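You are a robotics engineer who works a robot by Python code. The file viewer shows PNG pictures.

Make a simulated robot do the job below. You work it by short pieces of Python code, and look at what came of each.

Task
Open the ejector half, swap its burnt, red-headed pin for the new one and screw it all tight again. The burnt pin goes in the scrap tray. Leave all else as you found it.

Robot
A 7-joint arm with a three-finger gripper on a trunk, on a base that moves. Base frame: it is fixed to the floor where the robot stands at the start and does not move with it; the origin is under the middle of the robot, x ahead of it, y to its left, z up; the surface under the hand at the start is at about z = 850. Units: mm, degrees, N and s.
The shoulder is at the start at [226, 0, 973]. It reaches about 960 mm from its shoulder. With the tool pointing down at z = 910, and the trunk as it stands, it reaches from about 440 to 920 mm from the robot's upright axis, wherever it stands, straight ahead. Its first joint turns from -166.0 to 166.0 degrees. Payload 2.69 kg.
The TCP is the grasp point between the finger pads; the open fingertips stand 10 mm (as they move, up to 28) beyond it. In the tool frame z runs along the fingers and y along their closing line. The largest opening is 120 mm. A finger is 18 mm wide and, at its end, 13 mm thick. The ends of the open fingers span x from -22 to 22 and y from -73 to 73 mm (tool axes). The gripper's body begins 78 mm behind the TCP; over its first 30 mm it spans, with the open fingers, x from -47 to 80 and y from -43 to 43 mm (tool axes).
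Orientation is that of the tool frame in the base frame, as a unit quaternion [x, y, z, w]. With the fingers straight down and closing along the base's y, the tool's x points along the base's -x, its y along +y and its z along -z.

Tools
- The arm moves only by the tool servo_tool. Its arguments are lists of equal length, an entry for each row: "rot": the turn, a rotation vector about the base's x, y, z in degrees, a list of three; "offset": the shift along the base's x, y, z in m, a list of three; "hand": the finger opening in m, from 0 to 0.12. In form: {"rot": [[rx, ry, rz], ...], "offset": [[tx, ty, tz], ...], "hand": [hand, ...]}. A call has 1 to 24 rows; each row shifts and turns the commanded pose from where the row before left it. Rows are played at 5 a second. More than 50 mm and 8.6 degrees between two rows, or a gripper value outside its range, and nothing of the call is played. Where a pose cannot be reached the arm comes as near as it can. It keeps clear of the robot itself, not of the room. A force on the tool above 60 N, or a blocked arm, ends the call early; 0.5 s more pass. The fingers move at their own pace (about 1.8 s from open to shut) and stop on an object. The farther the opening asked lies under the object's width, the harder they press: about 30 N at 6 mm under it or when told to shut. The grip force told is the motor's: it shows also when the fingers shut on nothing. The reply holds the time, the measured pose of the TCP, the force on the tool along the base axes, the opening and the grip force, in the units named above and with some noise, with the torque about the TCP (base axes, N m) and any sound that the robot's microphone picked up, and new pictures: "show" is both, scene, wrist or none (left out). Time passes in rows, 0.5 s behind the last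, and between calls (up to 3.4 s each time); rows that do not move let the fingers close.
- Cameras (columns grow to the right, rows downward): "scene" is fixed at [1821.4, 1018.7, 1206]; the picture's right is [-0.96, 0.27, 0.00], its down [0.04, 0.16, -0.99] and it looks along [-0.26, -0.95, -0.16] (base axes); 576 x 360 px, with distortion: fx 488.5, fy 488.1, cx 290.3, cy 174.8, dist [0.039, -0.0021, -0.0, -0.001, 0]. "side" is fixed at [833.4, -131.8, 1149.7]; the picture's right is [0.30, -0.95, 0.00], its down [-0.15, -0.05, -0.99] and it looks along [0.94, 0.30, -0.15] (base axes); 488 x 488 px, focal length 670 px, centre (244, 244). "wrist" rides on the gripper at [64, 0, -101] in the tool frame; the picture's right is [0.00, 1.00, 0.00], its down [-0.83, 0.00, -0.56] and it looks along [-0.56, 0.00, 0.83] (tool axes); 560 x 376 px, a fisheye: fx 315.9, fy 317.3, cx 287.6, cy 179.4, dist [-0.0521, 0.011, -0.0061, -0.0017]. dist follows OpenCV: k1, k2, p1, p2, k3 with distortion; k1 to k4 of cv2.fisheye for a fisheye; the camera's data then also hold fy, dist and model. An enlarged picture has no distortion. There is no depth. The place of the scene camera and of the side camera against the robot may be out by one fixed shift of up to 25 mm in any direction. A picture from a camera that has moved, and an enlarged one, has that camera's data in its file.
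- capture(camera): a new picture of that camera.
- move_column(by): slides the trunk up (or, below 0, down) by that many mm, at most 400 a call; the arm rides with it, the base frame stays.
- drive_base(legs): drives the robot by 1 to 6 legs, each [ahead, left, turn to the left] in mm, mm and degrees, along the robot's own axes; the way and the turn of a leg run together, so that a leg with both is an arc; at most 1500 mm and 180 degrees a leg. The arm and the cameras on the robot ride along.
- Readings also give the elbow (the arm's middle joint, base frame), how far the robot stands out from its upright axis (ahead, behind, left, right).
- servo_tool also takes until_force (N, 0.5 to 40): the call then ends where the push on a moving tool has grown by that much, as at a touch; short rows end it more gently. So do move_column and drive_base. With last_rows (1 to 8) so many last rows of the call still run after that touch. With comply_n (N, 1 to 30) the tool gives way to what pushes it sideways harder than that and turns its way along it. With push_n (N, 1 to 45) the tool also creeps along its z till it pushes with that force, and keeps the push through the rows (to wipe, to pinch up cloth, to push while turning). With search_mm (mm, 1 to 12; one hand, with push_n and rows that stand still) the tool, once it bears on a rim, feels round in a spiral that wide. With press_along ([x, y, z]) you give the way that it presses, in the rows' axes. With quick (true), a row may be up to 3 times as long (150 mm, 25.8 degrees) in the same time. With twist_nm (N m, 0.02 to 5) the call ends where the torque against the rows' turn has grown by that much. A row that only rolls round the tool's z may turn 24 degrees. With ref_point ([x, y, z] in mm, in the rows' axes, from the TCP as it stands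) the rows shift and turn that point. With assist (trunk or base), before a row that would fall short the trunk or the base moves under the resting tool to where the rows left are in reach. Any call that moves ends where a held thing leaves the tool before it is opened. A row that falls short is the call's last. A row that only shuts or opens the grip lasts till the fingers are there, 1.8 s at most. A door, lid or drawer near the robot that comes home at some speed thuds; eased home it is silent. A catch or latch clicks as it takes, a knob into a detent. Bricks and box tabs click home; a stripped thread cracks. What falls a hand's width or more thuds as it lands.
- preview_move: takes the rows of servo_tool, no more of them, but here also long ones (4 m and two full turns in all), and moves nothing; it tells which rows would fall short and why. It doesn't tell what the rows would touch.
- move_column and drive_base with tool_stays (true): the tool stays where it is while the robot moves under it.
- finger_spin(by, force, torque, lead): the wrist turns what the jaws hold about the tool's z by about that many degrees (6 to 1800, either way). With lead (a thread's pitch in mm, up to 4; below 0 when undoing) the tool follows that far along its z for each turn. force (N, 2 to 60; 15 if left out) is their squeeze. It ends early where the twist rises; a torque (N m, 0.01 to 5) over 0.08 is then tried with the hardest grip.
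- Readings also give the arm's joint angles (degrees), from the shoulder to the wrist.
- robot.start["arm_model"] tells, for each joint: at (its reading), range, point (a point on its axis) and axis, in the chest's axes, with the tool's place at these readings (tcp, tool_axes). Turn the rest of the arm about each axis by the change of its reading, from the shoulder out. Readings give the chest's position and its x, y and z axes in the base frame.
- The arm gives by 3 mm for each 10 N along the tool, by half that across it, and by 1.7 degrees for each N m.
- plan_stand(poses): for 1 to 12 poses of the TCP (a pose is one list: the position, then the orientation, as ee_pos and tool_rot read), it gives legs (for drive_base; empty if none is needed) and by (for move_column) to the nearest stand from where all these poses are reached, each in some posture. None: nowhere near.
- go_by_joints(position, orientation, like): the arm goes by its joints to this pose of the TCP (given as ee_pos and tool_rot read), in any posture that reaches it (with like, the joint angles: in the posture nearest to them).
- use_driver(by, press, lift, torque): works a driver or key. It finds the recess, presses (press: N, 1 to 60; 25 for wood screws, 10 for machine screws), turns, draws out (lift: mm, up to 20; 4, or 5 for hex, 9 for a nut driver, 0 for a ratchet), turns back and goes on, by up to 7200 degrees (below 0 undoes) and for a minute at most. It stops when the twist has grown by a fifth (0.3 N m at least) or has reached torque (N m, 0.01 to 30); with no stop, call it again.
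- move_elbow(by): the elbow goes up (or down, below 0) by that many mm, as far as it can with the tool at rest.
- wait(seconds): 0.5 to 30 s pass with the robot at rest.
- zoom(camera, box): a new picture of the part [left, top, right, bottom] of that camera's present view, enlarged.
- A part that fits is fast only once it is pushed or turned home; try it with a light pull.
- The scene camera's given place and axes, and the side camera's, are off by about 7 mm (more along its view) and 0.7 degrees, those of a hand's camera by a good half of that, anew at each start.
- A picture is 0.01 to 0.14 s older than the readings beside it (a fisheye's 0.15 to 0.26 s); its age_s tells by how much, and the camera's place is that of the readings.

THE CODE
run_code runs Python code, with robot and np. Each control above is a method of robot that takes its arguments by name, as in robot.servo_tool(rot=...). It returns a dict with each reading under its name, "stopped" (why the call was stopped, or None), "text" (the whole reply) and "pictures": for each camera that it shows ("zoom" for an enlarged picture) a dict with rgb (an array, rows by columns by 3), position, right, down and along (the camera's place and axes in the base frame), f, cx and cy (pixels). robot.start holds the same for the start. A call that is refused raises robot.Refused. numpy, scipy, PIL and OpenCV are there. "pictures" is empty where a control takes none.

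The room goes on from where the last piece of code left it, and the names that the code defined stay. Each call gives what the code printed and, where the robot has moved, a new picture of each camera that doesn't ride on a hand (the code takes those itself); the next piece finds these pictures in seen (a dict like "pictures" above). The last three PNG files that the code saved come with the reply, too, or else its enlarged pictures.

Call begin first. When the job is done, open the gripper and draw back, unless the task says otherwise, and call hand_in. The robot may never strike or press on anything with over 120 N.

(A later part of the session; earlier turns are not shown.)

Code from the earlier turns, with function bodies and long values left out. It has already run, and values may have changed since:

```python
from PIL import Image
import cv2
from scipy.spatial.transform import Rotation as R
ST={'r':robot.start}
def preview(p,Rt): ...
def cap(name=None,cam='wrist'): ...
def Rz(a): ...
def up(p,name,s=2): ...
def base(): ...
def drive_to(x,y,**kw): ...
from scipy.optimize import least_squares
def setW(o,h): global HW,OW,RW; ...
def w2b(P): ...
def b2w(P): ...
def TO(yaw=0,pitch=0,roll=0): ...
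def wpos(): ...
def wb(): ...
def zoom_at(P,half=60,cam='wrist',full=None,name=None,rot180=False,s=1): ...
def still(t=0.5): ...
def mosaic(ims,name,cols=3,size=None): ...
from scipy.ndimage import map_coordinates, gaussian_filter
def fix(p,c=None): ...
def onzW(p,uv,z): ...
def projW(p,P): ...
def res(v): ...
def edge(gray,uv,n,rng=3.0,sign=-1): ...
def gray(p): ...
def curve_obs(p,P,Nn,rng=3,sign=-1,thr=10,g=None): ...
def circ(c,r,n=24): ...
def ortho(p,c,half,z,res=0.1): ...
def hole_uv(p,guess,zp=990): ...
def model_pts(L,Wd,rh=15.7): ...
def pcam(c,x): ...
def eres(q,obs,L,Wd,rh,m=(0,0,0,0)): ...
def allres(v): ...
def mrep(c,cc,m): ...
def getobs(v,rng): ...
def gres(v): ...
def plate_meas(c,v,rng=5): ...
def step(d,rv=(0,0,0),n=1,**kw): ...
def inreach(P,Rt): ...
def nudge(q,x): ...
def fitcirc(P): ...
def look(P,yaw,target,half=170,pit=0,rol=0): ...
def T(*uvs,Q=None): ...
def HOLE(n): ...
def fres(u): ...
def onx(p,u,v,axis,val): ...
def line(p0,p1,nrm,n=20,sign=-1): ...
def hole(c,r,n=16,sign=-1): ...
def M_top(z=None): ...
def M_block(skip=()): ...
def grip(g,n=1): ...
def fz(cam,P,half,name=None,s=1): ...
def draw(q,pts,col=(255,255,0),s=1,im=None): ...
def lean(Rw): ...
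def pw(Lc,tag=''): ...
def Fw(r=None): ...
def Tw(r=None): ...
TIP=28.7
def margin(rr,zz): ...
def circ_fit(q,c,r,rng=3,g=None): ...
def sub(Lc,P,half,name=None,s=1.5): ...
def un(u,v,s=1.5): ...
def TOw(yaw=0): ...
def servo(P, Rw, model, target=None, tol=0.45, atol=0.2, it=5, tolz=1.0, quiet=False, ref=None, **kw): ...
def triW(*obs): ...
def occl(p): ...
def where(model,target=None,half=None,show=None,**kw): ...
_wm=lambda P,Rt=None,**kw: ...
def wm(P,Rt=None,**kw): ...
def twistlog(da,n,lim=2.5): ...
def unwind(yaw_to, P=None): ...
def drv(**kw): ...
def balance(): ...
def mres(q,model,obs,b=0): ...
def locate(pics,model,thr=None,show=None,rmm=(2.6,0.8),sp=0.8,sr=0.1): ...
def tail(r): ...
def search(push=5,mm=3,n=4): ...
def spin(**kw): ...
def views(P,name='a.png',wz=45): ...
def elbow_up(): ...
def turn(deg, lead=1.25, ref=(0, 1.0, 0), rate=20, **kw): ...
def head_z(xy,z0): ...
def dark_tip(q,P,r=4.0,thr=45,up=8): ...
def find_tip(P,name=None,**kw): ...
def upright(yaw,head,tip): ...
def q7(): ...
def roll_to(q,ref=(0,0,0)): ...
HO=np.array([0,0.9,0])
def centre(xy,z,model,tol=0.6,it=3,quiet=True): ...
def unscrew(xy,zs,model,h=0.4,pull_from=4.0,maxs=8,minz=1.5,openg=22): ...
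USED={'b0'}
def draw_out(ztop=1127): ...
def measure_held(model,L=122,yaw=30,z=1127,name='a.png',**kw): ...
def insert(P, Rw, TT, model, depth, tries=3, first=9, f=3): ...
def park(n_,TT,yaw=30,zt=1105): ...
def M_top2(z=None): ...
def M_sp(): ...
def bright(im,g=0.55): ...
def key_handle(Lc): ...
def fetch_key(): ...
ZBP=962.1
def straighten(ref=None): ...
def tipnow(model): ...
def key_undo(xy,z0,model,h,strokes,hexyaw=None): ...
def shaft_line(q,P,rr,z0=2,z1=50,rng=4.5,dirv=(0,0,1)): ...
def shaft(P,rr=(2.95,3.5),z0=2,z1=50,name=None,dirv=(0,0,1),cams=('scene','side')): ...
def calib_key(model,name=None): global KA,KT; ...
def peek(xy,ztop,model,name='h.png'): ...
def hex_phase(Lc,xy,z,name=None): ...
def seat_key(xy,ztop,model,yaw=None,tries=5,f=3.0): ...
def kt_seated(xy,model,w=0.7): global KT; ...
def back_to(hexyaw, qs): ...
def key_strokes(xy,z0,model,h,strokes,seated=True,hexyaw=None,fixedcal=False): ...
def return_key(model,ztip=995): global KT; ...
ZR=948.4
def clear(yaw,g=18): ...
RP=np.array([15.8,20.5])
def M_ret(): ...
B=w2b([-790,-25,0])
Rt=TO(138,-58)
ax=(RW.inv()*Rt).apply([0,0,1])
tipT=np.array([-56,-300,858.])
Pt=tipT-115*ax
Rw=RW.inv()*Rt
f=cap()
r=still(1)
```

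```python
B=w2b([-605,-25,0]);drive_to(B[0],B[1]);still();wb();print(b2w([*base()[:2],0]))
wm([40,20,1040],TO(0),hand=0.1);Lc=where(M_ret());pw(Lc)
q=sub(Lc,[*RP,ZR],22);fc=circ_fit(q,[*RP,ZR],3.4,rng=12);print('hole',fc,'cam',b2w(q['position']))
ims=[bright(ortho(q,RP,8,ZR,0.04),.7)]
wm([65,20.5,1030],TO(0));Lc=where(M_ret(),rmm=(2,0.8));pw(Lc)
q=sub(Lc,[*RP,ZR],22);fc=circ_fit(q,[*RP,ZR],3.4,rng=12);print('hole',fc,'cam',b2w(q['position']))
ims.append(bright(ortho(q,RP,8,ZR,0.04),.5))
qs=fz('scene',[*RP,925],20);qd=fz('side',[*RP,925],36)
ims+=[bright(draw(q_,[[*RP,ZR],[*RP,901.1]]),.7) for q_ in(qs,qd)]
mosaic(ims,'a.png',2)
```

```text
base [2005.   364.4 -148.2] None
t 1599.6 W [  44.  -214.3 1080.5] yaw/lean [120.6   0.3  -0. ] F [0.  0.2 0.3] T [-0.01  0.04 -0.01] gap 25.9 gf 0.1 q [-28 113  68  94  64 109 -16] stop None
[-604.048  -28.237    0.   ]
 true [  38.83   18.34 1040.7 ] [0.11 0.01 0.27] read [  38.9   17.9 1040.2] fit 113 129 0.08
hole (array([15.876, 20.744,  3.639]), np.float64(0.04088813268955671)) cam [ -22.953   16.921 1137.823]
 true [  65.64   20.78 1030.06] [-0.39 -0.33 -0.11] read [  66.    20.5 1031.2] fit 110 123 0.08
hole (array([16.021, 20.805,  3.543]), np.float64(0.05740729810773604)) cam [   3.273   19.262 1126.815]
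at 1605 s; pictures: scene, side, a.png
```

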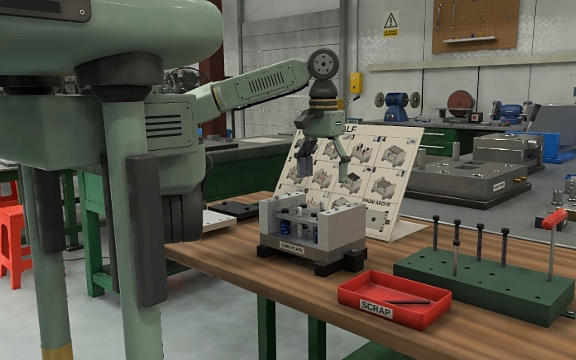

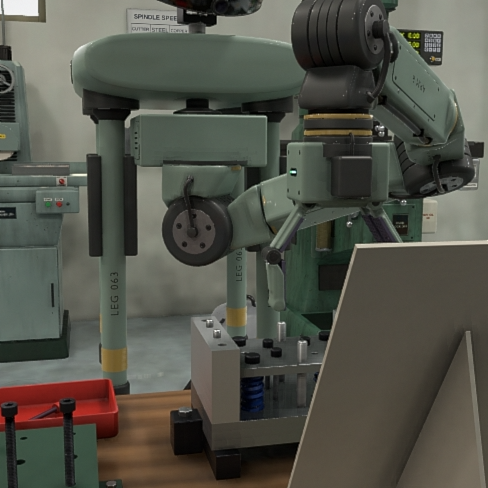

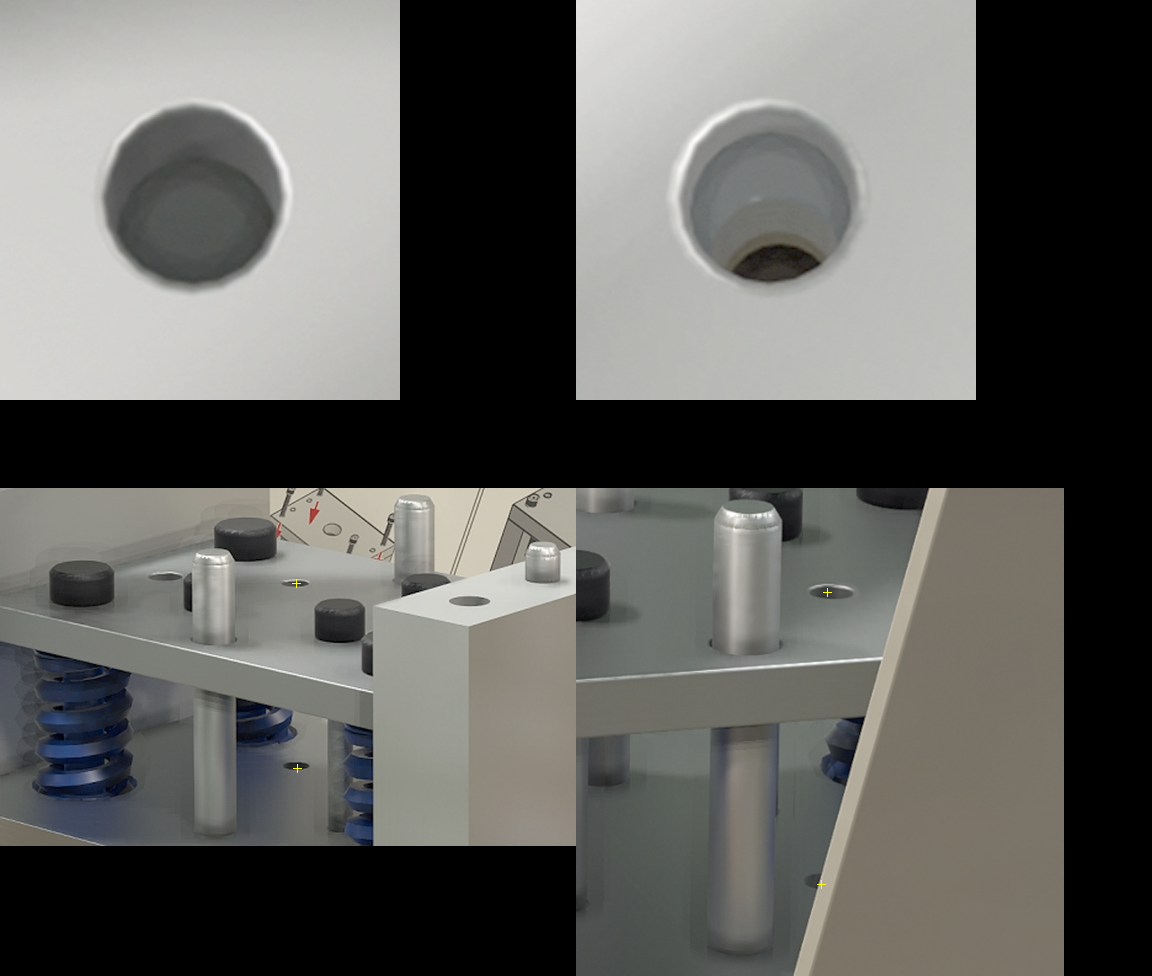

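```python
RP=np.array([15.95,20.8])
def head_xy(Lc,xy,ztop,r,name=None):
    q=sub(Lc,[*xy,ztop],26);cam=b2w(q['position']);a0=np.arctan2(xy[1]-cam[1],xy[0]-cam[0]);c=np.array(xy,float);g=gaussian_filter(np.asarray(q['rgb'],float)[...,1],1.5)
    sc=q['f']/np.linalg.norm(cam-[*xy,ztop]);z=ztop-0.4
    for rng in (4,1.0):
        a=a0+np.radians(np.linspace(-85,85,36));Nn=np.c_[np.cos(a),np.sin(a),0*a];P=np.array([*c,z])+r*Nn
        e=curve_obs(q,P,Nn,rng=rng*sc,sign=1,thr=1.5,g=g);E=onzW(q,e,z)
        s=least_squares(lambda x:np.hypot(E[:,0]-x[0],E[:,1]-x[1])-r,c,loss='cauchy',f_scale=0.2);c=s.x
    if name: Image.fromarray(bright(draw(q,circ([*c,z],r,16)[0]),.7)[::-1,::-1]).save(name)
    return c,float(np.median(np.abs(s.fun)))
F2=np.array([20.2,-317.3])
wm([0,-200,1060],TO(60),hand=0.05);wm([*F2,1025],TO(94),hand=0.05)
Lc=where(M_block(USED));pw(Lc);c,e=head_xy(Lc,F2,948,5.85,'h.png');print(c,e)
assert np.hypot(*(c-F2))<3
grip(22)
Lc=servo([*c,990],TOw(94),M_block(USED),ref=HO,tol=0.8,atol=0.25,it=3)
r=step((0,0,-20),n=7,until_force=3);print(r['stopped'])
Lc=servo([*c,940+TIP-0.3],TOw(94),M_block(USED),ref=HO,tol=0.4,atol=0.2,it=7,tolz=0.7)
qs=fz('scene',[*c,945],20);z=zoom_at([*c,945],45);mosaic([qs['rgb'],z['rgb'][::-1,::-1]],'a.png',2)
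```

```text
true [  22.   -318.71 1021.5 ] [94.08 -0.15 -0.03] read [  21.9 -318.4 1020.9] fit 84 84 0.03
[  20.162 -316.853] 0.04817704127333933
servo it3 err [ 0.05 -0.89  0.51] true [  21.01 -315.9   989.49] [94.04 -0.19 -0.02] read [  21.8 -314.8  988.6] fit 97 97 0.03
None
servo it7 err [-0.56  0.08  0.57] true [  21.62 -316.87  967.83] [94.07  0.23  0.28] read [  22.4 -316.4  967. ] fit 96 96 0.03
at 1624 s; pictures: scene, side, h.png, a.png
```

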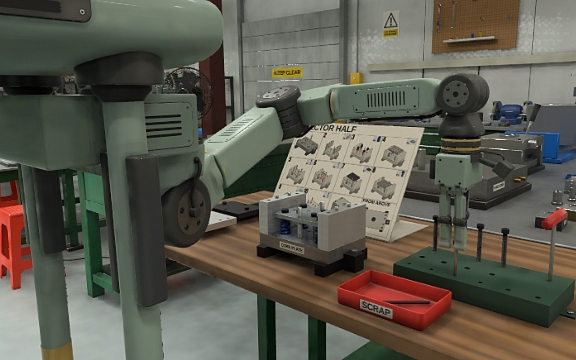

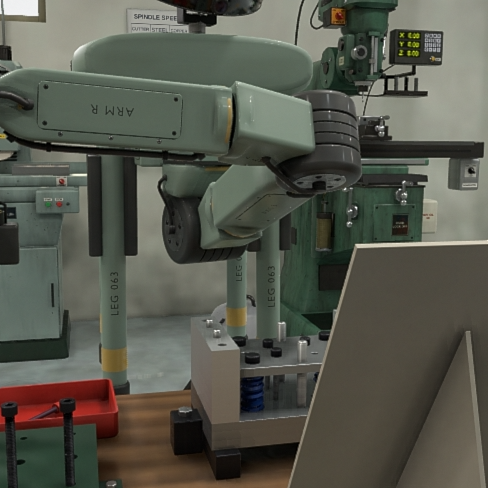

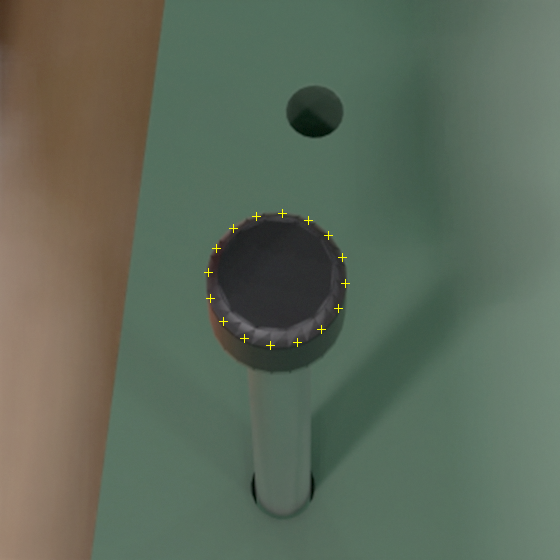

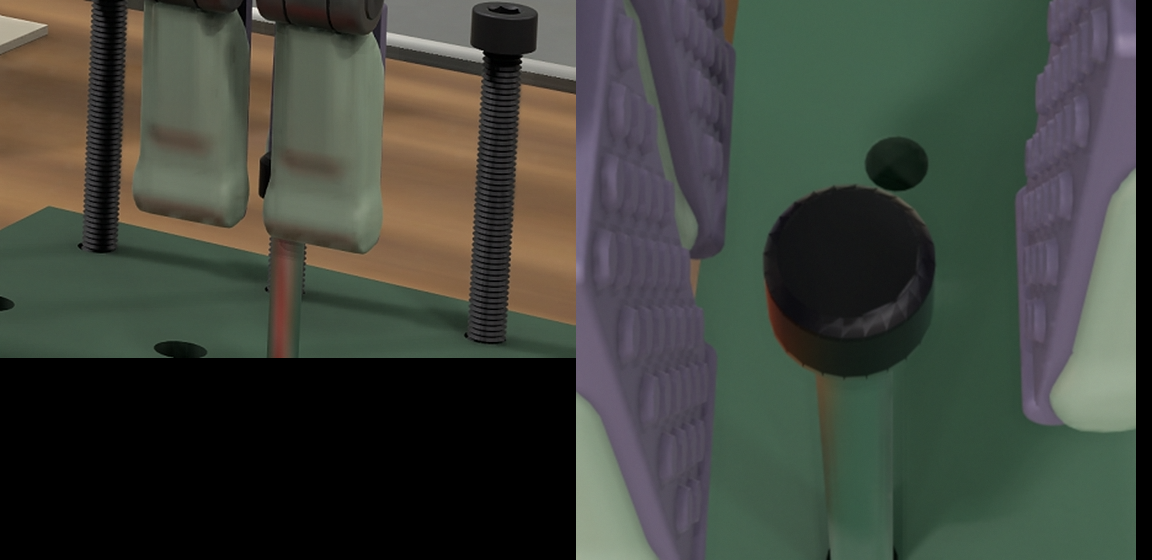

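```python
grip(0);still();wb()
r=step((0,0,45),n=12,until_force=6);print(r['stopped']);still();wb()
wm([*c,1115],TO(94));wm([0,-100,1115],TO(94));wm([*RP,1100],TO(94))
Lc=where(M_ret());pw(Lc)
PT=np.array([0,0.9,113.0])
T_,ax,rs=shaft(Lc['tcp']+Lc['R'].apply(PT),rr=(2.7,3.2),z0=3,z1=75,name='a.png');print(T_,ax,rs)
PT=Lc['R'].inv().apply(T_-Lc['tcp']);PA=Lc['R'].inv().apply(-ax);print(PT,PA)
qs=fz('scene',T_,10);qd=fz('side',T_,15);mosaic([draw(qs,[T_]),draw(qd,[T_])],'b.png',2)
```

```text
t 1625.2 W [  22.4 -316.4  967. ] yaw/lean [94.1 -0.3 -0. ] F [0.1 1.2 0.6] T [-0.    0.01 -0.01] gap 10.0 gf 29.9 q [-16 111  83  99  68  94   1] stop None
None
t 1628.6 W [  21.1 -317.6 1013.5] yaw/lean [94.1 -0.3 -0. ] F [-0.2 -0.3 -1.8] T [-0.   -0.02 -0.03] gap 10.0 gf 30.4 q [-16 114  80  95  65  97   3] stop None
 true [  15.15   22.4  1100.3 ] [94.37 -0.03 -0.22] read [  14.2   23.8 1100.6] fit 40 45 0.14
[ 14.16   22.554 987.296] [0.003 0.008 1.   ] [3.0, 3.0]
[  0.195   1.076 112.999] [0.011 0.004 1.   ]
at 1634 s; pictures: scene, side, a.png, b.png
```

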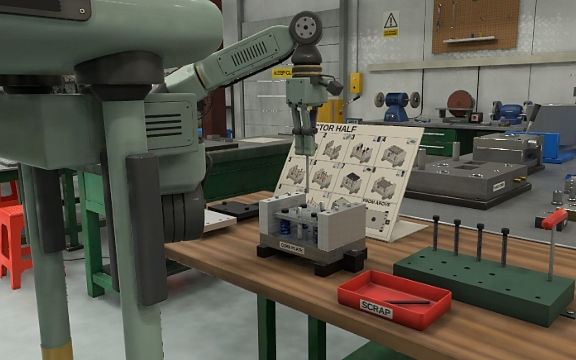

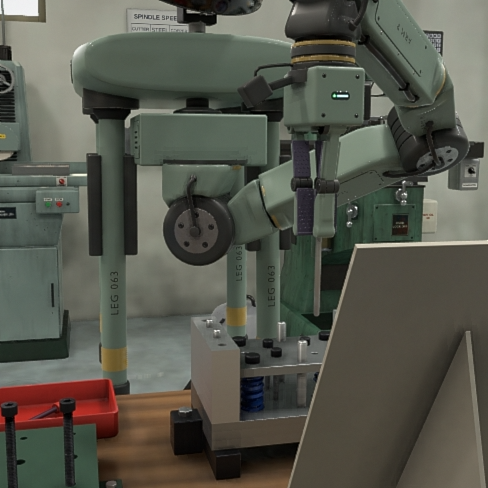

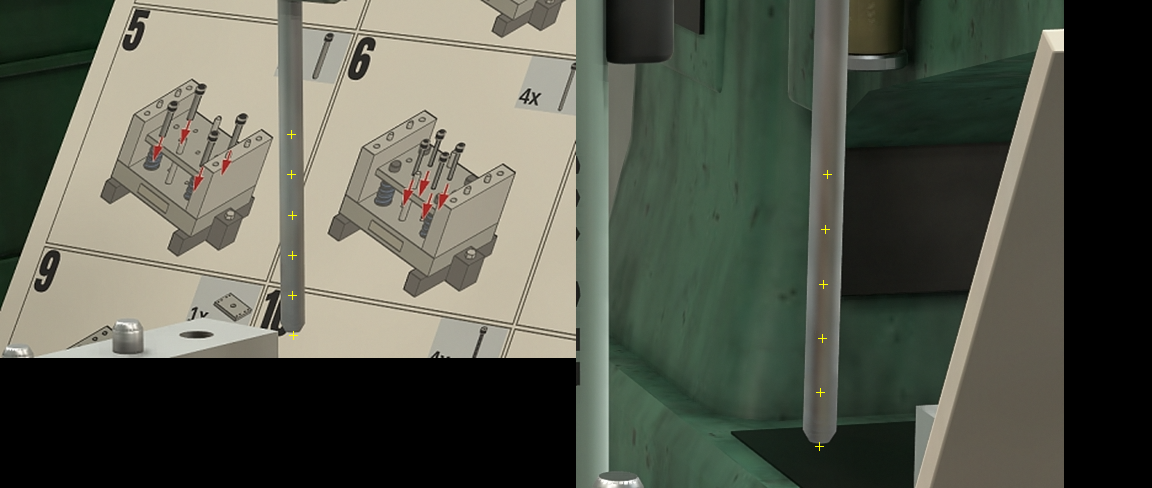

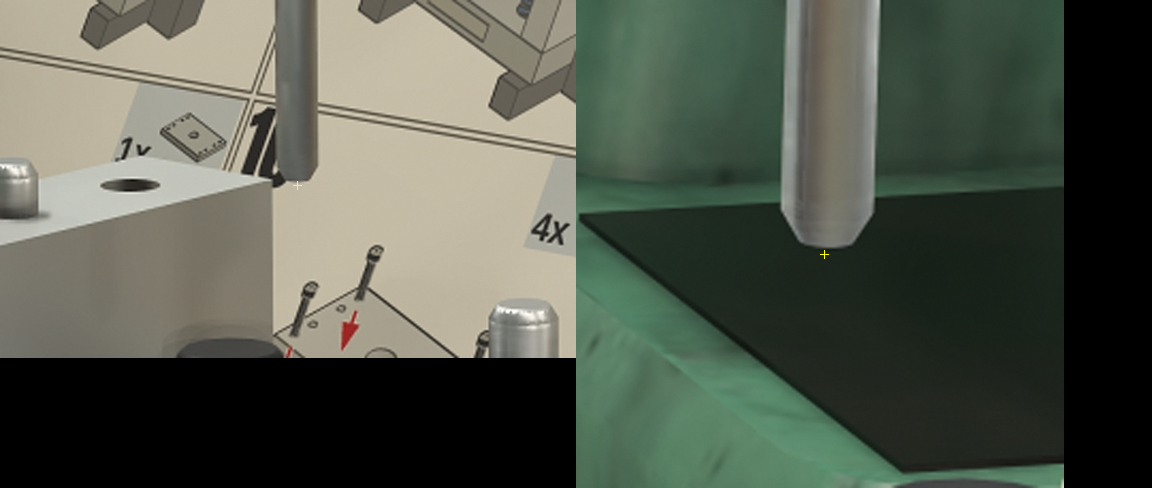

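```python
PT[2]=112.1;Rp=upright(94,PT-100*PA,PT)
Lc=servo([*RP,ZR+14],Rp,M_ret(),ref=PT,tol=0.8,atol=0.2,it=4)
Lc=servo([*RP,ZR+2.5],Rp,M_ret(),ref=PT,tol=0.5,atol=0.2,it=5)
T_,ax,rs=shaft(Lc['tcp']+Lc['R'].apply(PT),rr=(2.9,3.1),z0=12,z1=75);print(T_,ax,rs)
r=step((0,0,-12),n=8,until_force=3);print(r['stopped']);still();wb()
Lc=where(M_ret());print('tip',Lc['tcp']+Lc['R'].apply(PT))
qs=fz('scene',[*RP,935],22);qd=fz('side',[*RP,935],38);mosaic([qs['rgb'],qd['rgb']],'b.png',2)
```

```text
servo it4 err [1.45 1.34 0.16] true [  16.21   18.58 1074.33] [94.31  0.33 -0.59] read [  16.8   19.7 1073.8] fit 38 44 0.13
servo it5 err [-0.77 -0.29  0.61] true [  17.07   20.19 1062.39] [94.12 -0.36 -0.6 ] read [  17.9   20.7 1062.5] fit 31 36 0.07
[ 16.787  21.017 950.29 ] [-0.003 -0.003  1.   ] [3.0, 3.1]
None
t 1647.0 W [  16.9   21.8 1050.3] yaw/lean [94.1 -0.4 -0.9] F [-0.3 -2.   0.2] T [-0.06  0.01 -0.01] gap 10.0 gf 29.5 q [-67 110  64 111  62 105  34] stop None
tip [ 15.804  22.63  937.698]
at 1647 s; pictures: scene, side, b.png
```

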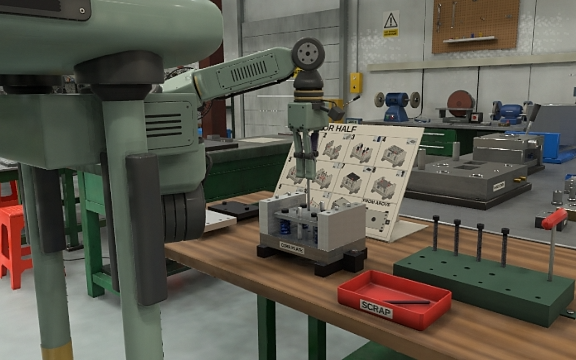

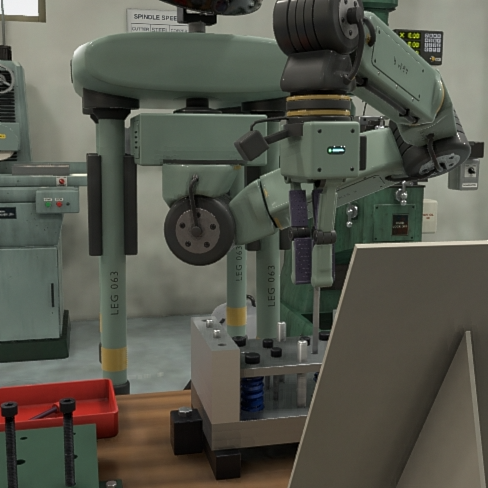

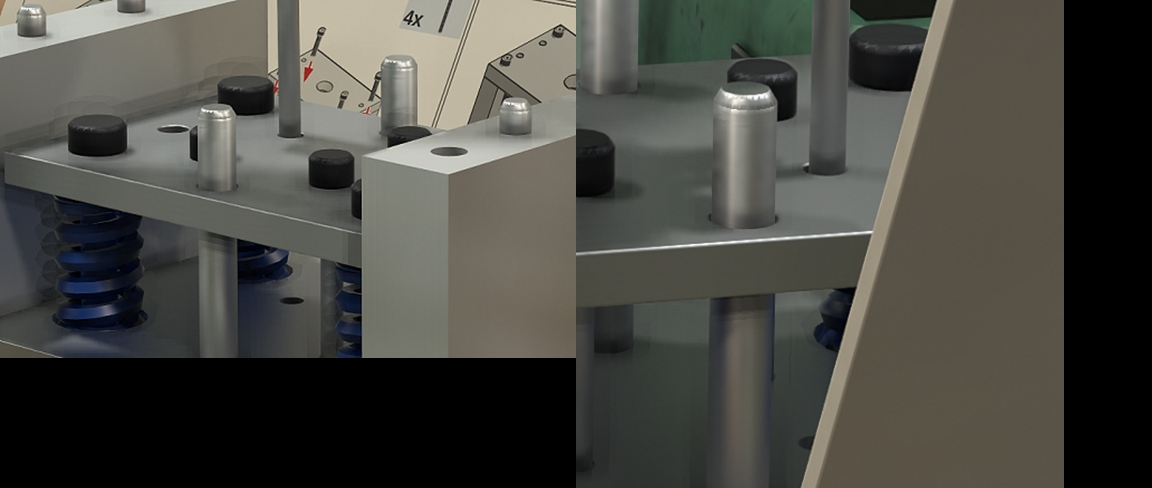

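```python
r=step((0.1,-1.3,-33),n=11,until_force=4);print(r['stopped']);still();wb()
Lc=where(M_ret());tp=Lc['tcp']+Lc['R'].apply(PT);print('tip',tp,'head',Lc['tcp']+Lc['R'].apply(PT-89*PA))
qs=fz('scene',[*RP,910],12);qd=fz('side',[*RP,910],20);mosaic([bright(qs['rgb'],.7),bright(qd['rgb'],.7)],'b.png',2)
```

```text
None
t 1650.1 W [  16.    18.8 1016.8] yaw/lean [94.1 -0.5 -1.2] F [-0.5  1.7 -1. ] T [ 0.08 -0.01 -0.03] gap 10.0 gf 30.2 q [-68 108  67 115  64 103  33] stop None
tip [ 16.055  20.641 905.408] head [ 15.681  19.717 994.402]
at 1650 s; pictures: scene, side, b.png
```

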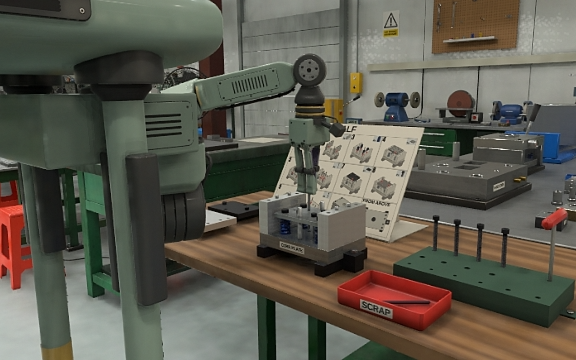

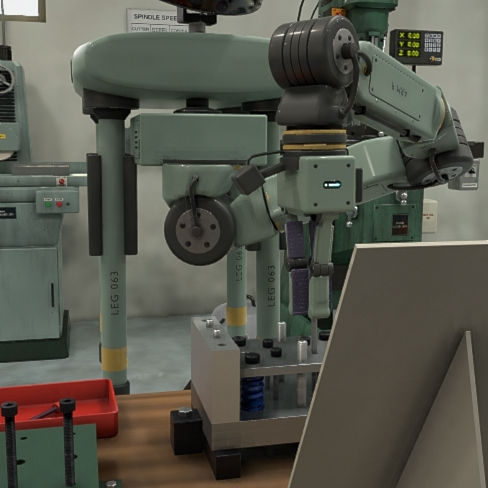

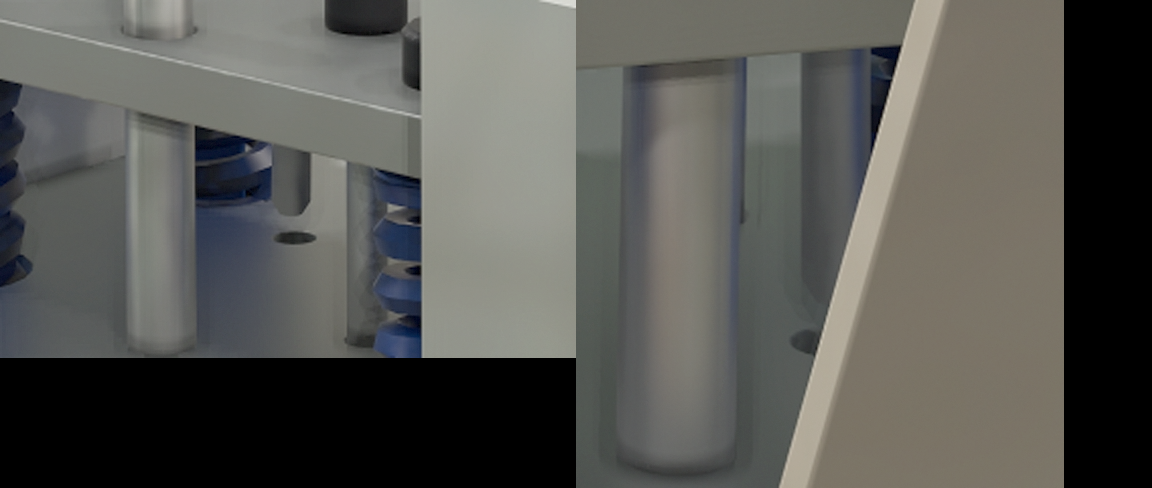

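```python
step((0.3,0.9,0),(-0.6,0.2,0),n=2);still();wb()
r=step((0,0,-12),n=8,until_force=4);print(r['stopped']);still();wb()
Lc=where(M_ret());tp=Lc['tcp']+Lc['R'].apply(PT);print('tip',tp,'head',Lc['tcp']+Lc['R'].apply(PT-89*PA))
if not r['stopped']:
    hd=Lc['tcp']+Lc['R'].apply(PT-89*PA)
    r=step((RP[0]-hd[0],RP[1]-hd[1],-22),n=10,until_force=5);print(r['stopped']);still();wb()
    Lc=where(M_ret());print('head',Lc['tcp']+Lc['R'].apply(PT-89*PA))
qs=fz('scene',[*RP,935],22);qd=fz('side',[*RP,935],38);mosaic([qs['rgb'],qd['rgb']],'b.png',2)
```

```text
t 1651.2 W [  18.5   20.8 1017.4] yaw/lean [94.1  0.2 -0.4] F [-2.2 -1.  -0.1] T [-0.07  0.12  0.02] gap 10.0 gf 30.1 q [-68 108  67 114  64 103  33] stop None
None
t 1653.6 W [  18.    20.6 1006.4] yaw/lean [94.1 -0.2 -0.5] F [0.1 0.8 0.3] T [ 0.02 -0.08 -0.03] gap 10.0 gf 29.6 q [-68 107  68 115  65 102  33] stop None
tip [ 16.326  20.047 894.507] head [ 16.326  20.299 983.507]
None
t 1656.4 W [ 17.   20.9 983.4] yaw/lean [94.1 -0.2 -0.5] F [ 0.8  1.5 -0.3] T [-0.   -0.04  0.  ] gap 10.0 gf 30.0 q [-68 106  70 117  67 100  32] stop None
head [ 15.761  20.709 961.083]
at 1656 s; pictures: scene, side, b.png
```

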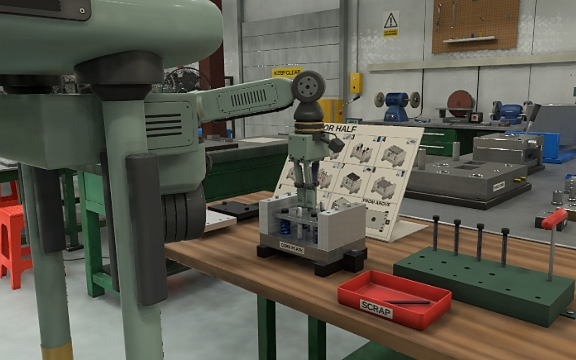

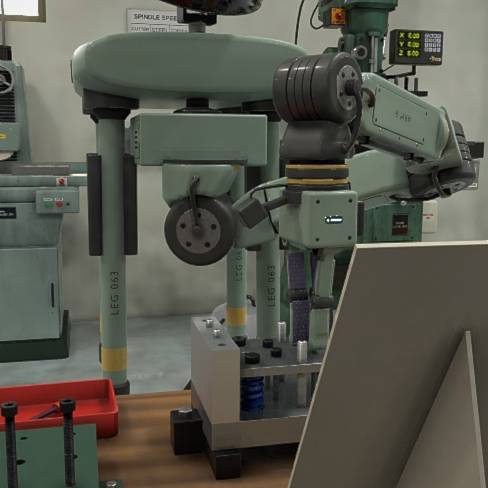

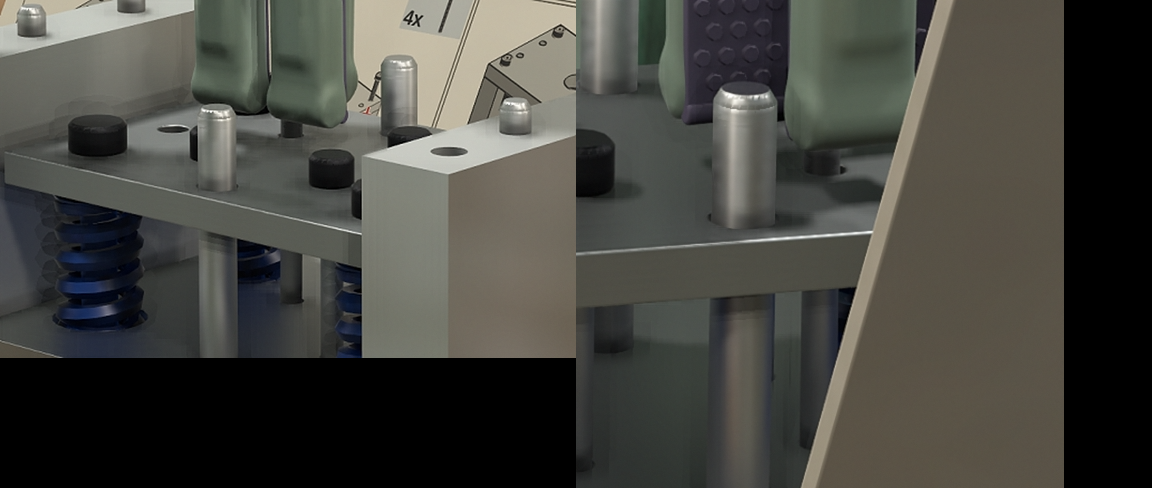

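```python
r=step((0,0,-6),n=6,until_force=3);print(r['stopped']);still();wb()
grip(17);still()
r=step((0,0,35),n=7,until_force=4);print(r['stopped']);still()
wm([-20,0,1060],TO(94),hand=0.06)
qs=fz('scene',[0,0,955],20,'o2.png',s=2);qd=fz('side',[0,0,955],45,'o3.png',s=2)
```

```text
None
t 1658.5 W [ 16.9  20.5 978. ] yaw/lean [94.1 -0.3 -0.4] F [0.1 0.3 0.3] T [-0.05 -0.05  0.  ] gap 10.0 gf 29.5 q [-68 105  70 118  68 100  32] stop None
None
at 1664 s; pictures: scene, side, o2.png, o3.png
```

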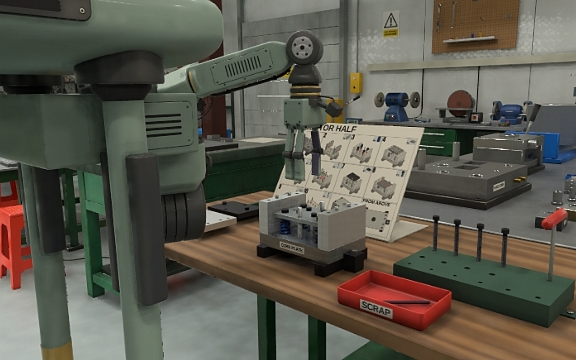

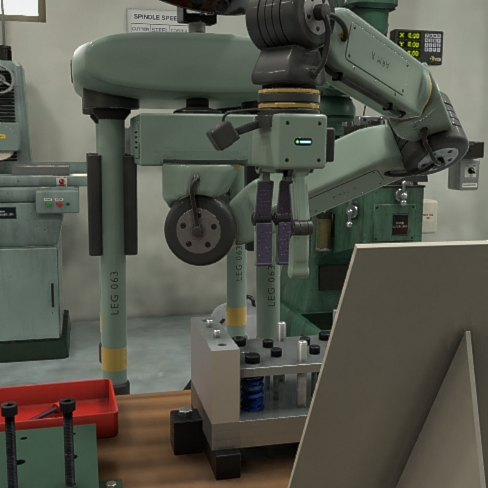

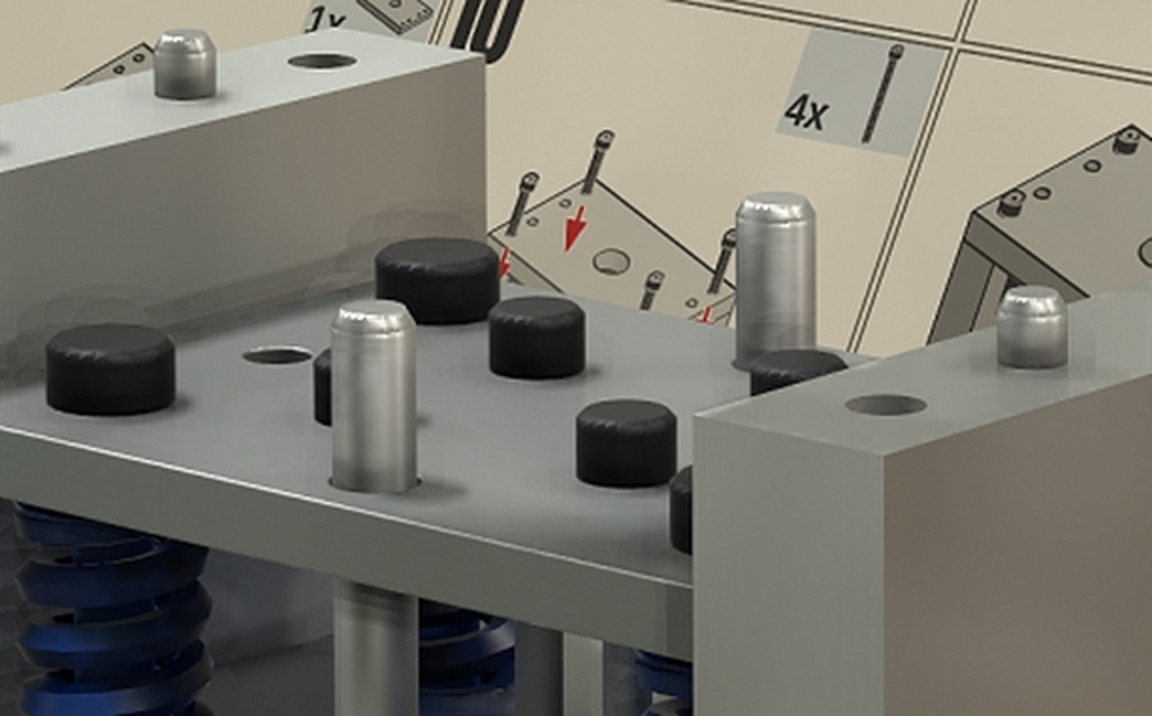

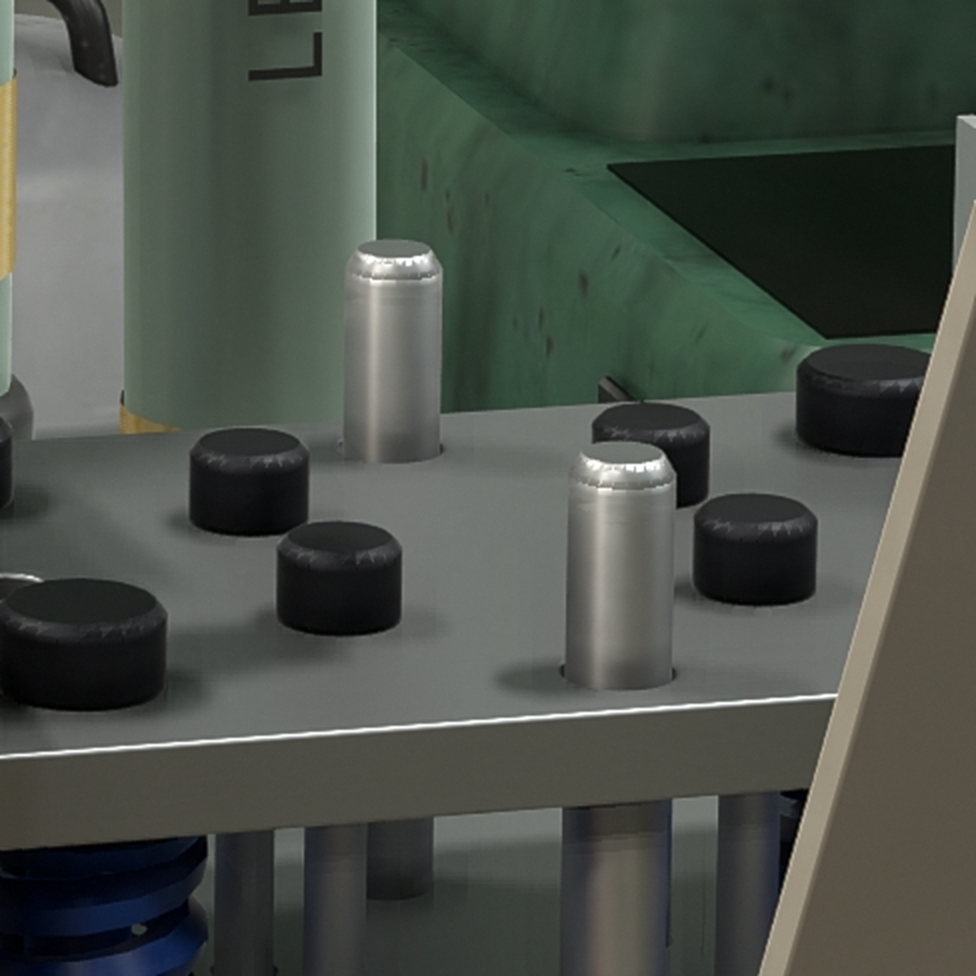

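```python
def xform(model,x,y,a,dz=0):
    Rr=Rz(a);o=np.array([x,y,dz]);out=[]
    for m in model:
        m2=dict(m);m2['P']=Rr.apply(m['P'])+o;m2['N']=Rr.apply(m['N'])
        if 'c' in m: m2['c']=Rr.apply(m['c'])+o
        out.append(m2)
    return out
def M_blk(z=ZBP):
    a,b=47.5,67.6
    return [line([sx*a,-62,z],[sx*a,62,z],[sx,0,0],24,sign=1) for sx in(-1,1)]+[line([-42,sy*b,z],[42,sy*b,z],[0,sy,0],14,sign=0) for sy in(-1,1)]+[hole([sx*37,0,z],5.3,sign=0) for sx in(-1,1)]
def pose_of(model0,guess,dz,n=1,rmm=(5,2,0.8),show=None):
    g=np.array(guess,float)
    for i in range(2):
        M=xform(model0,*g,dz);Lc=where(M,sp=4,sr=0.5,rmm=rmm if i==0 else (1.5,0.8),show=show)
        q0=fix(Lc['pic']);q=Lc['q'];z=M[0]['P'][0,2]
        P=np.array([[g[0],g[1],z],[g[0]+40*np.cos(np.radians(g[2])),g[1]+40*np.sin(np.radians(g[2])),z],[g[0]-40*np.cos(np.radians(g[2])),g[1]-40*np.sin(np.radians(g[2])),z]])
        P2=onzW(q0,projW(q,P),z);d=P2[1]-P2[2];g=np.array([P2[0,0],P2[0,1],np.degrees(np.arctan2(d[1],d[0]))])
    print('pose',g.round(2),'fit',Lc['n'],Lc['N'],'nudge',Lc['x'].round(2));return g
wm([0,250,1050],TO(90),hand=0.12);wm([115,350,970],TO(90))
DZB=878.6-ZBP
gB=pose_of(M_blk(),[116,389,0],DZB,show='a.png')
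```

```text
pose [114.75 391.04  -0.  ] fit 83 86 nudge [-0.38  0.84 -3.05  0.21 -0.07 -0.04 -0.14]
at 1668 s; pictures: scene, side, a.png
```

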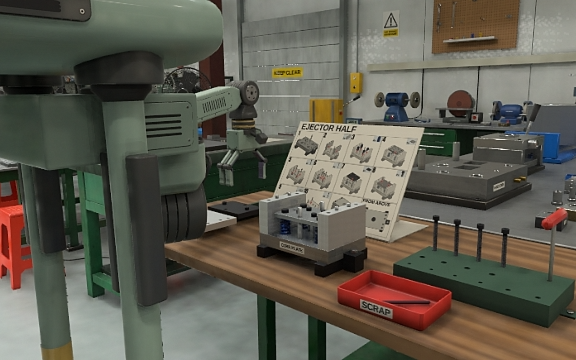

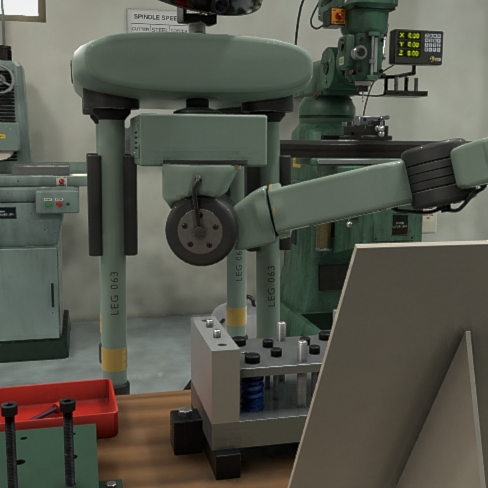

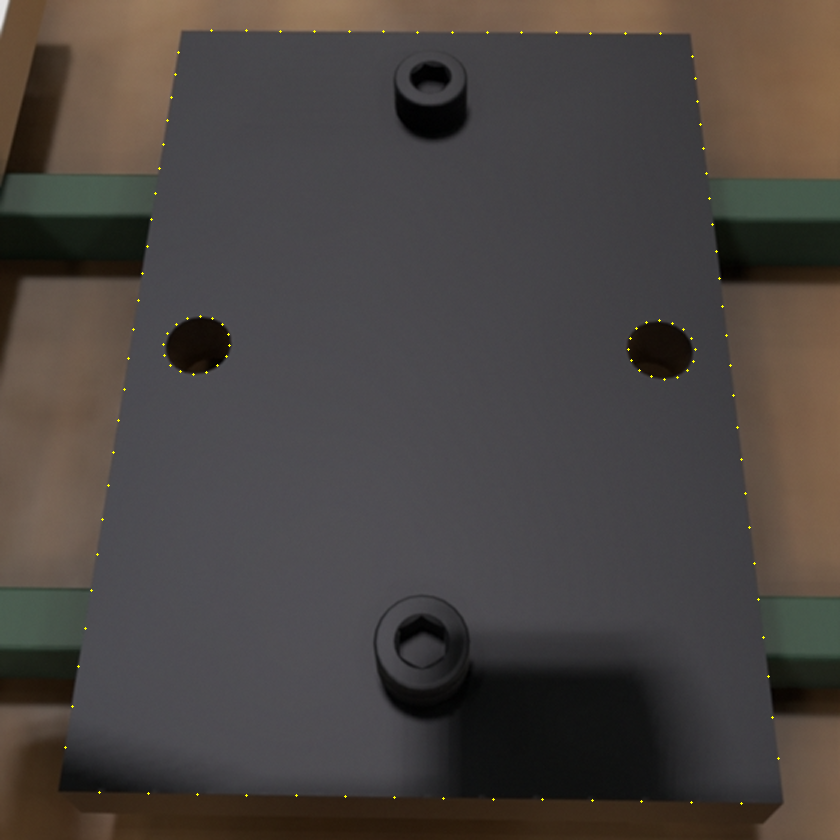

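```python
def M_blk(z=ZBP):
    a,b=47.8,67.9
    return [line([sx*a,-62,z],[sx*a,62,z],[sx,0,0],24,sign=1) for sx in(-1,1)]+[line([-42,sy*b,z],[42,sy*b,z],[0,sy,0],14,sign=0) for sy in(-1,1)]+[hole([sx*37.1,0,z],5.3,sign=0) for sx in(-1,1)]
DZB=879.6-ZBP
gB=pose_of(M_blk(),gB,DZB);MB=xform(M_blk(),*gB,DZB)
wm([gB[0],gB[1],925],TO(90+gB[2]),hand=0.108)
Lc=servo([gB[0],gB[1],915],TOw(90+gB[2]),MB,tol=0.8,atol=0.3,it=3,tolz=2,sp=1.5)
r=step((0,0,-25),n=8,until_force=4);print(r['stopped'])
Lc=servo([gB[0],gB[1],889],TOw(90+gB[2]),MB,tol=0.5,atol=0.2,it=5,tolz=0.8,sp=1.5)
grip(0);still();wb()
Lc=where(MB,sp=1.5,show='b.png');pw(Lc,'gripped')
qs=fz('scene',[70,388,875],16,'a.png',s=1.5)
```

```text
pose [114.76 390.44  -0.01] fit 87 87 nudge [-0.27  0.04 -0.89  0.1  -0.07 -0.02 -0.14]
servo it3 err [ 0.35  0.8  -0.07] true [114.41 389.64 915.07] [89.78 -0.34  0.21] read [114.8 389.  914.8] fit 86 87 0.08
None
servo it5 err [ 0.66 -0.48  0.35] true [114.1  390.93 888.65] [89.79  0.1   0.53] read [113.4 391.1 888.8] fit 76 78 0.06
t 1682.1 W [114. 391. 889.] yaw/lean [89.8  0.1  0.6] F [-2.5 -0.3 -0.4] T [-0.12 -0.48  0.05] gap 96.2 gf 30.1 q [-72  97  86  63  85  96  99] stop None
gripped true [114.68 390.99 888.95] [89.86  0.05  0.51] read [114. 391. 889.] fit 66 67 0.06
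at 1682 s; pictures: scene, side, b.png, a.png
```

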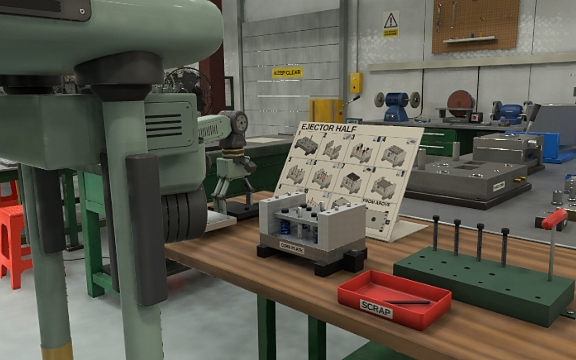

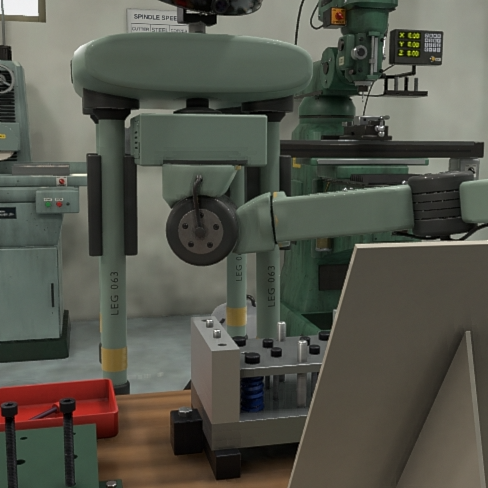

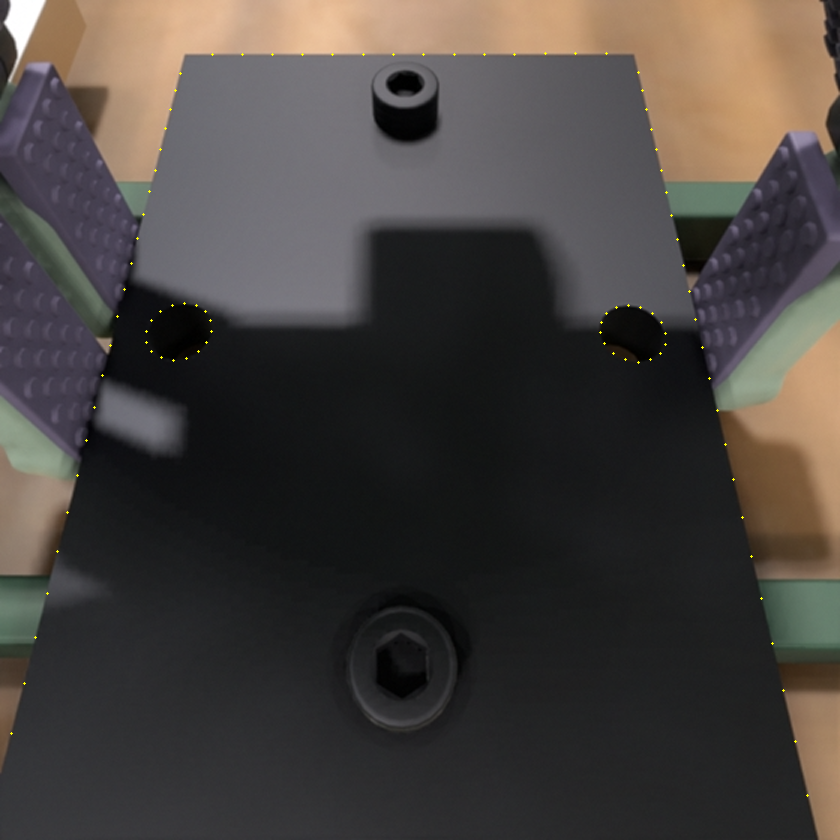

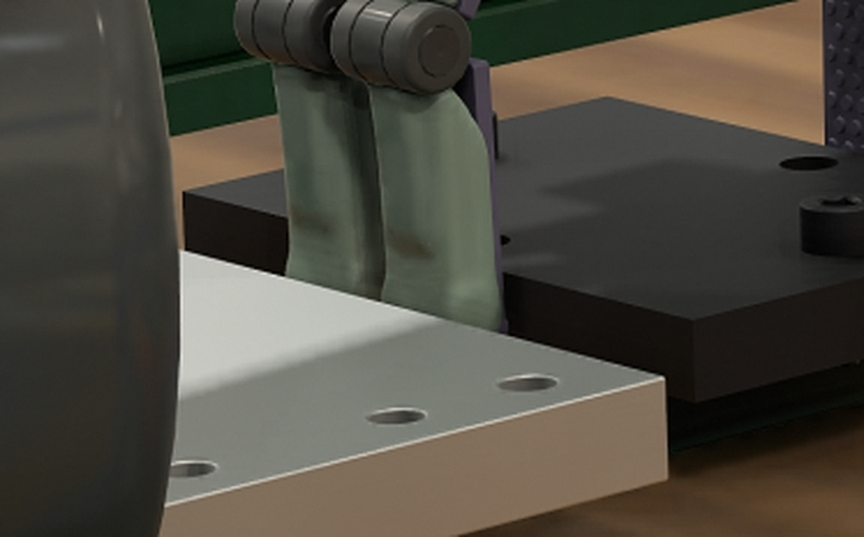

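```python
def box_segs(a,b,t,cam):
    # box centred at its top face; z from -t to 0
    c={n_:np.array([sx*a,sy*b,0.]) for n_,(sx,sy) in dict(FR=(-1,-1),FL=(-1,1),BR=(1,-1),BL=(1,1)).items()};d=np.array([0,0,-t])
    top=[(c['FR'],c['FL']),(c['FR'],c['BR']),(c['BR'],c['BL']),(c['FL'],c['BL'])]
    if cam=='scene': return top+[(c['FR']+d,c['FL']+d),(c['FR']+d,c['BR']+d)]+[(c[n_],c[n_]+d) for n_ in('FR','FL','BR')]
    m=lambda p,q,f:p+(q-p)*f
    return [(c['FR'],m(c['FR'],c['FL'],.6)),(c['FR'],c['BR']),(c['BR'],m(c['BR'],c['BL'],.55)),(c['BR']+d,m(c['BR'],c['BL'],.55)+d),(c['FR']+d,c['BR']+d)]+[(c[n_],c[n_]+d) for n_ in('FR','BR')]
def fit_box(a,b,t,x0,name=None,rmm=(3,1.2,0.6)):
    x=np.array(x0,float);Q={'scene':fz('scene',x[:3]-[0,0,5],max(a,b)*.36),'side':fz('side',x[:3]-[0,b*.35,5],b*.8)}
    G={k_:np.stack([gaussian_filter(np.log(np.asarray(q['rgb'],float)[...,i]+15),0.8) for i in range(3)]) for k_,q in Q.items()}
    tr=lambda x,P:R.from_rotvec(np.radians(x[3:6])).apply(P)+x[:3]
    for rm in rmm:
        obs=[]
        for k_,q in Q.items():
            sc=q['f']/np.linalg.norm(w2b(x[:3])-q['position']);H_,W2=q['rgb'].shape[:2]
            for p0,p1 in box_segs(a,b,t,k_):
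                n_=14 if abs(p0[2]-p1[2])>1 else 18;P=p0+np.linspace(.1,.9,n_)[:,None]*(p1-p0)
                uv=projW(q,tr(x,P));tg=uv[-1]-uv[0];tg/=np.linalg.norm(tg);nr=np.array([tg[1],-tg[0]]);ts=np.arange(-rm*sc,rm*sc+.01,.1)
                S_=uv[:,None]+ts[None,:,None]*nr;g=np.linalg.norm([np.gradient(map_coordinates(Gi,[S_[...,1],S_[...,0]],order=1,mode='nearest'),axis=1)*10 for Gi in G[k_]],axis=0)
                g=gaussian_filter(g,(0,3));j=g.argmax(1);ok=(g.max(1)>0.03)&(j>1)&(j<len(ts)-2)&(uv[:,0]>3)&(uv[:,0]<W2-3)&(uv[:,1]>3)&(uv[:,1]<H_-3)
                if ok.any(): obs.append((q,P[ok],(uv+ts[j][:,None]*nr)[ok],nr,sc))
        f=lambda x:np.concatenate([(projW(q,tr(x,P))-e)@nr/sc for q,P,e,nr,sc in obs])
        x=least_squares(f,x,loss='soft_l1',f_scale=0.2).x;s=least_squares(f,x,loss='cauchy',f_scale=0.12);x=s.x
    if name:
        ims=[]
        for k_,q in Q.items():
            im=bright(cv2.resize(np.asarray(q['rgb']).astype('uint8'),None,fx=1.5,fy=1.5,interpolation=cv2.INTER_CUBIC),.7).copy()
            for p0,p1 in box_segs(a,b,t,k_):
                for u,v in projW(q,tr(x,p0+np.linspace(0,1,12)[:,None]*(p1-p0))): cv2.circle(im,(int(u*1.5+.75),int(v*1.5+.75)),1,(255,255,0),-1)
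            ims.append(im)
        mosaic(ims,name,2)
    print('box',x.round(2),'inl',int((np.abs(s.fun)<.25).sum()),len(s.fun));return x
r=step((0,0,25),n=8,until_force=20);print(r['stopped']);still();wb()
wm([100,388,990],TO(90),step=12);wm([0,220,1040],TO(90),step=15);wm([0,0,1040],TO(90),step=15);wm([0,0,1018],TO(90),step=8);wb()
x=fit_box(47.8,67.9,13.7,[*(wpos()-[0,0,9.4]),0,0,0],'a.png')
```

```text
None
t 1685.6 W [115.2 390.3 911.5] yaw/lean [89.8  0.1  0.6] F [ -0.1  -0.4 -13. ] T [-0.01  0.02 -0.02] gap 96.2 gf 29.1 q [-72  99  85  62  84  98  99] stop None
t 1697.6 W [  -2.    -0.8 1016.9] yaw/lean [89.8 -0.3 -0. ] F [  0.5  -0.4 -12.5] T [ 0.04  0.   -0.01] gap 96.2 gf 30.0 q [-70 114  68 118  59  97  36] stop None
box [  -1.64   -1.4  1009.13    0.63   -0.24   -0.23] inl 218 231
at 1698 s; pictures: scene, side, a.png
```

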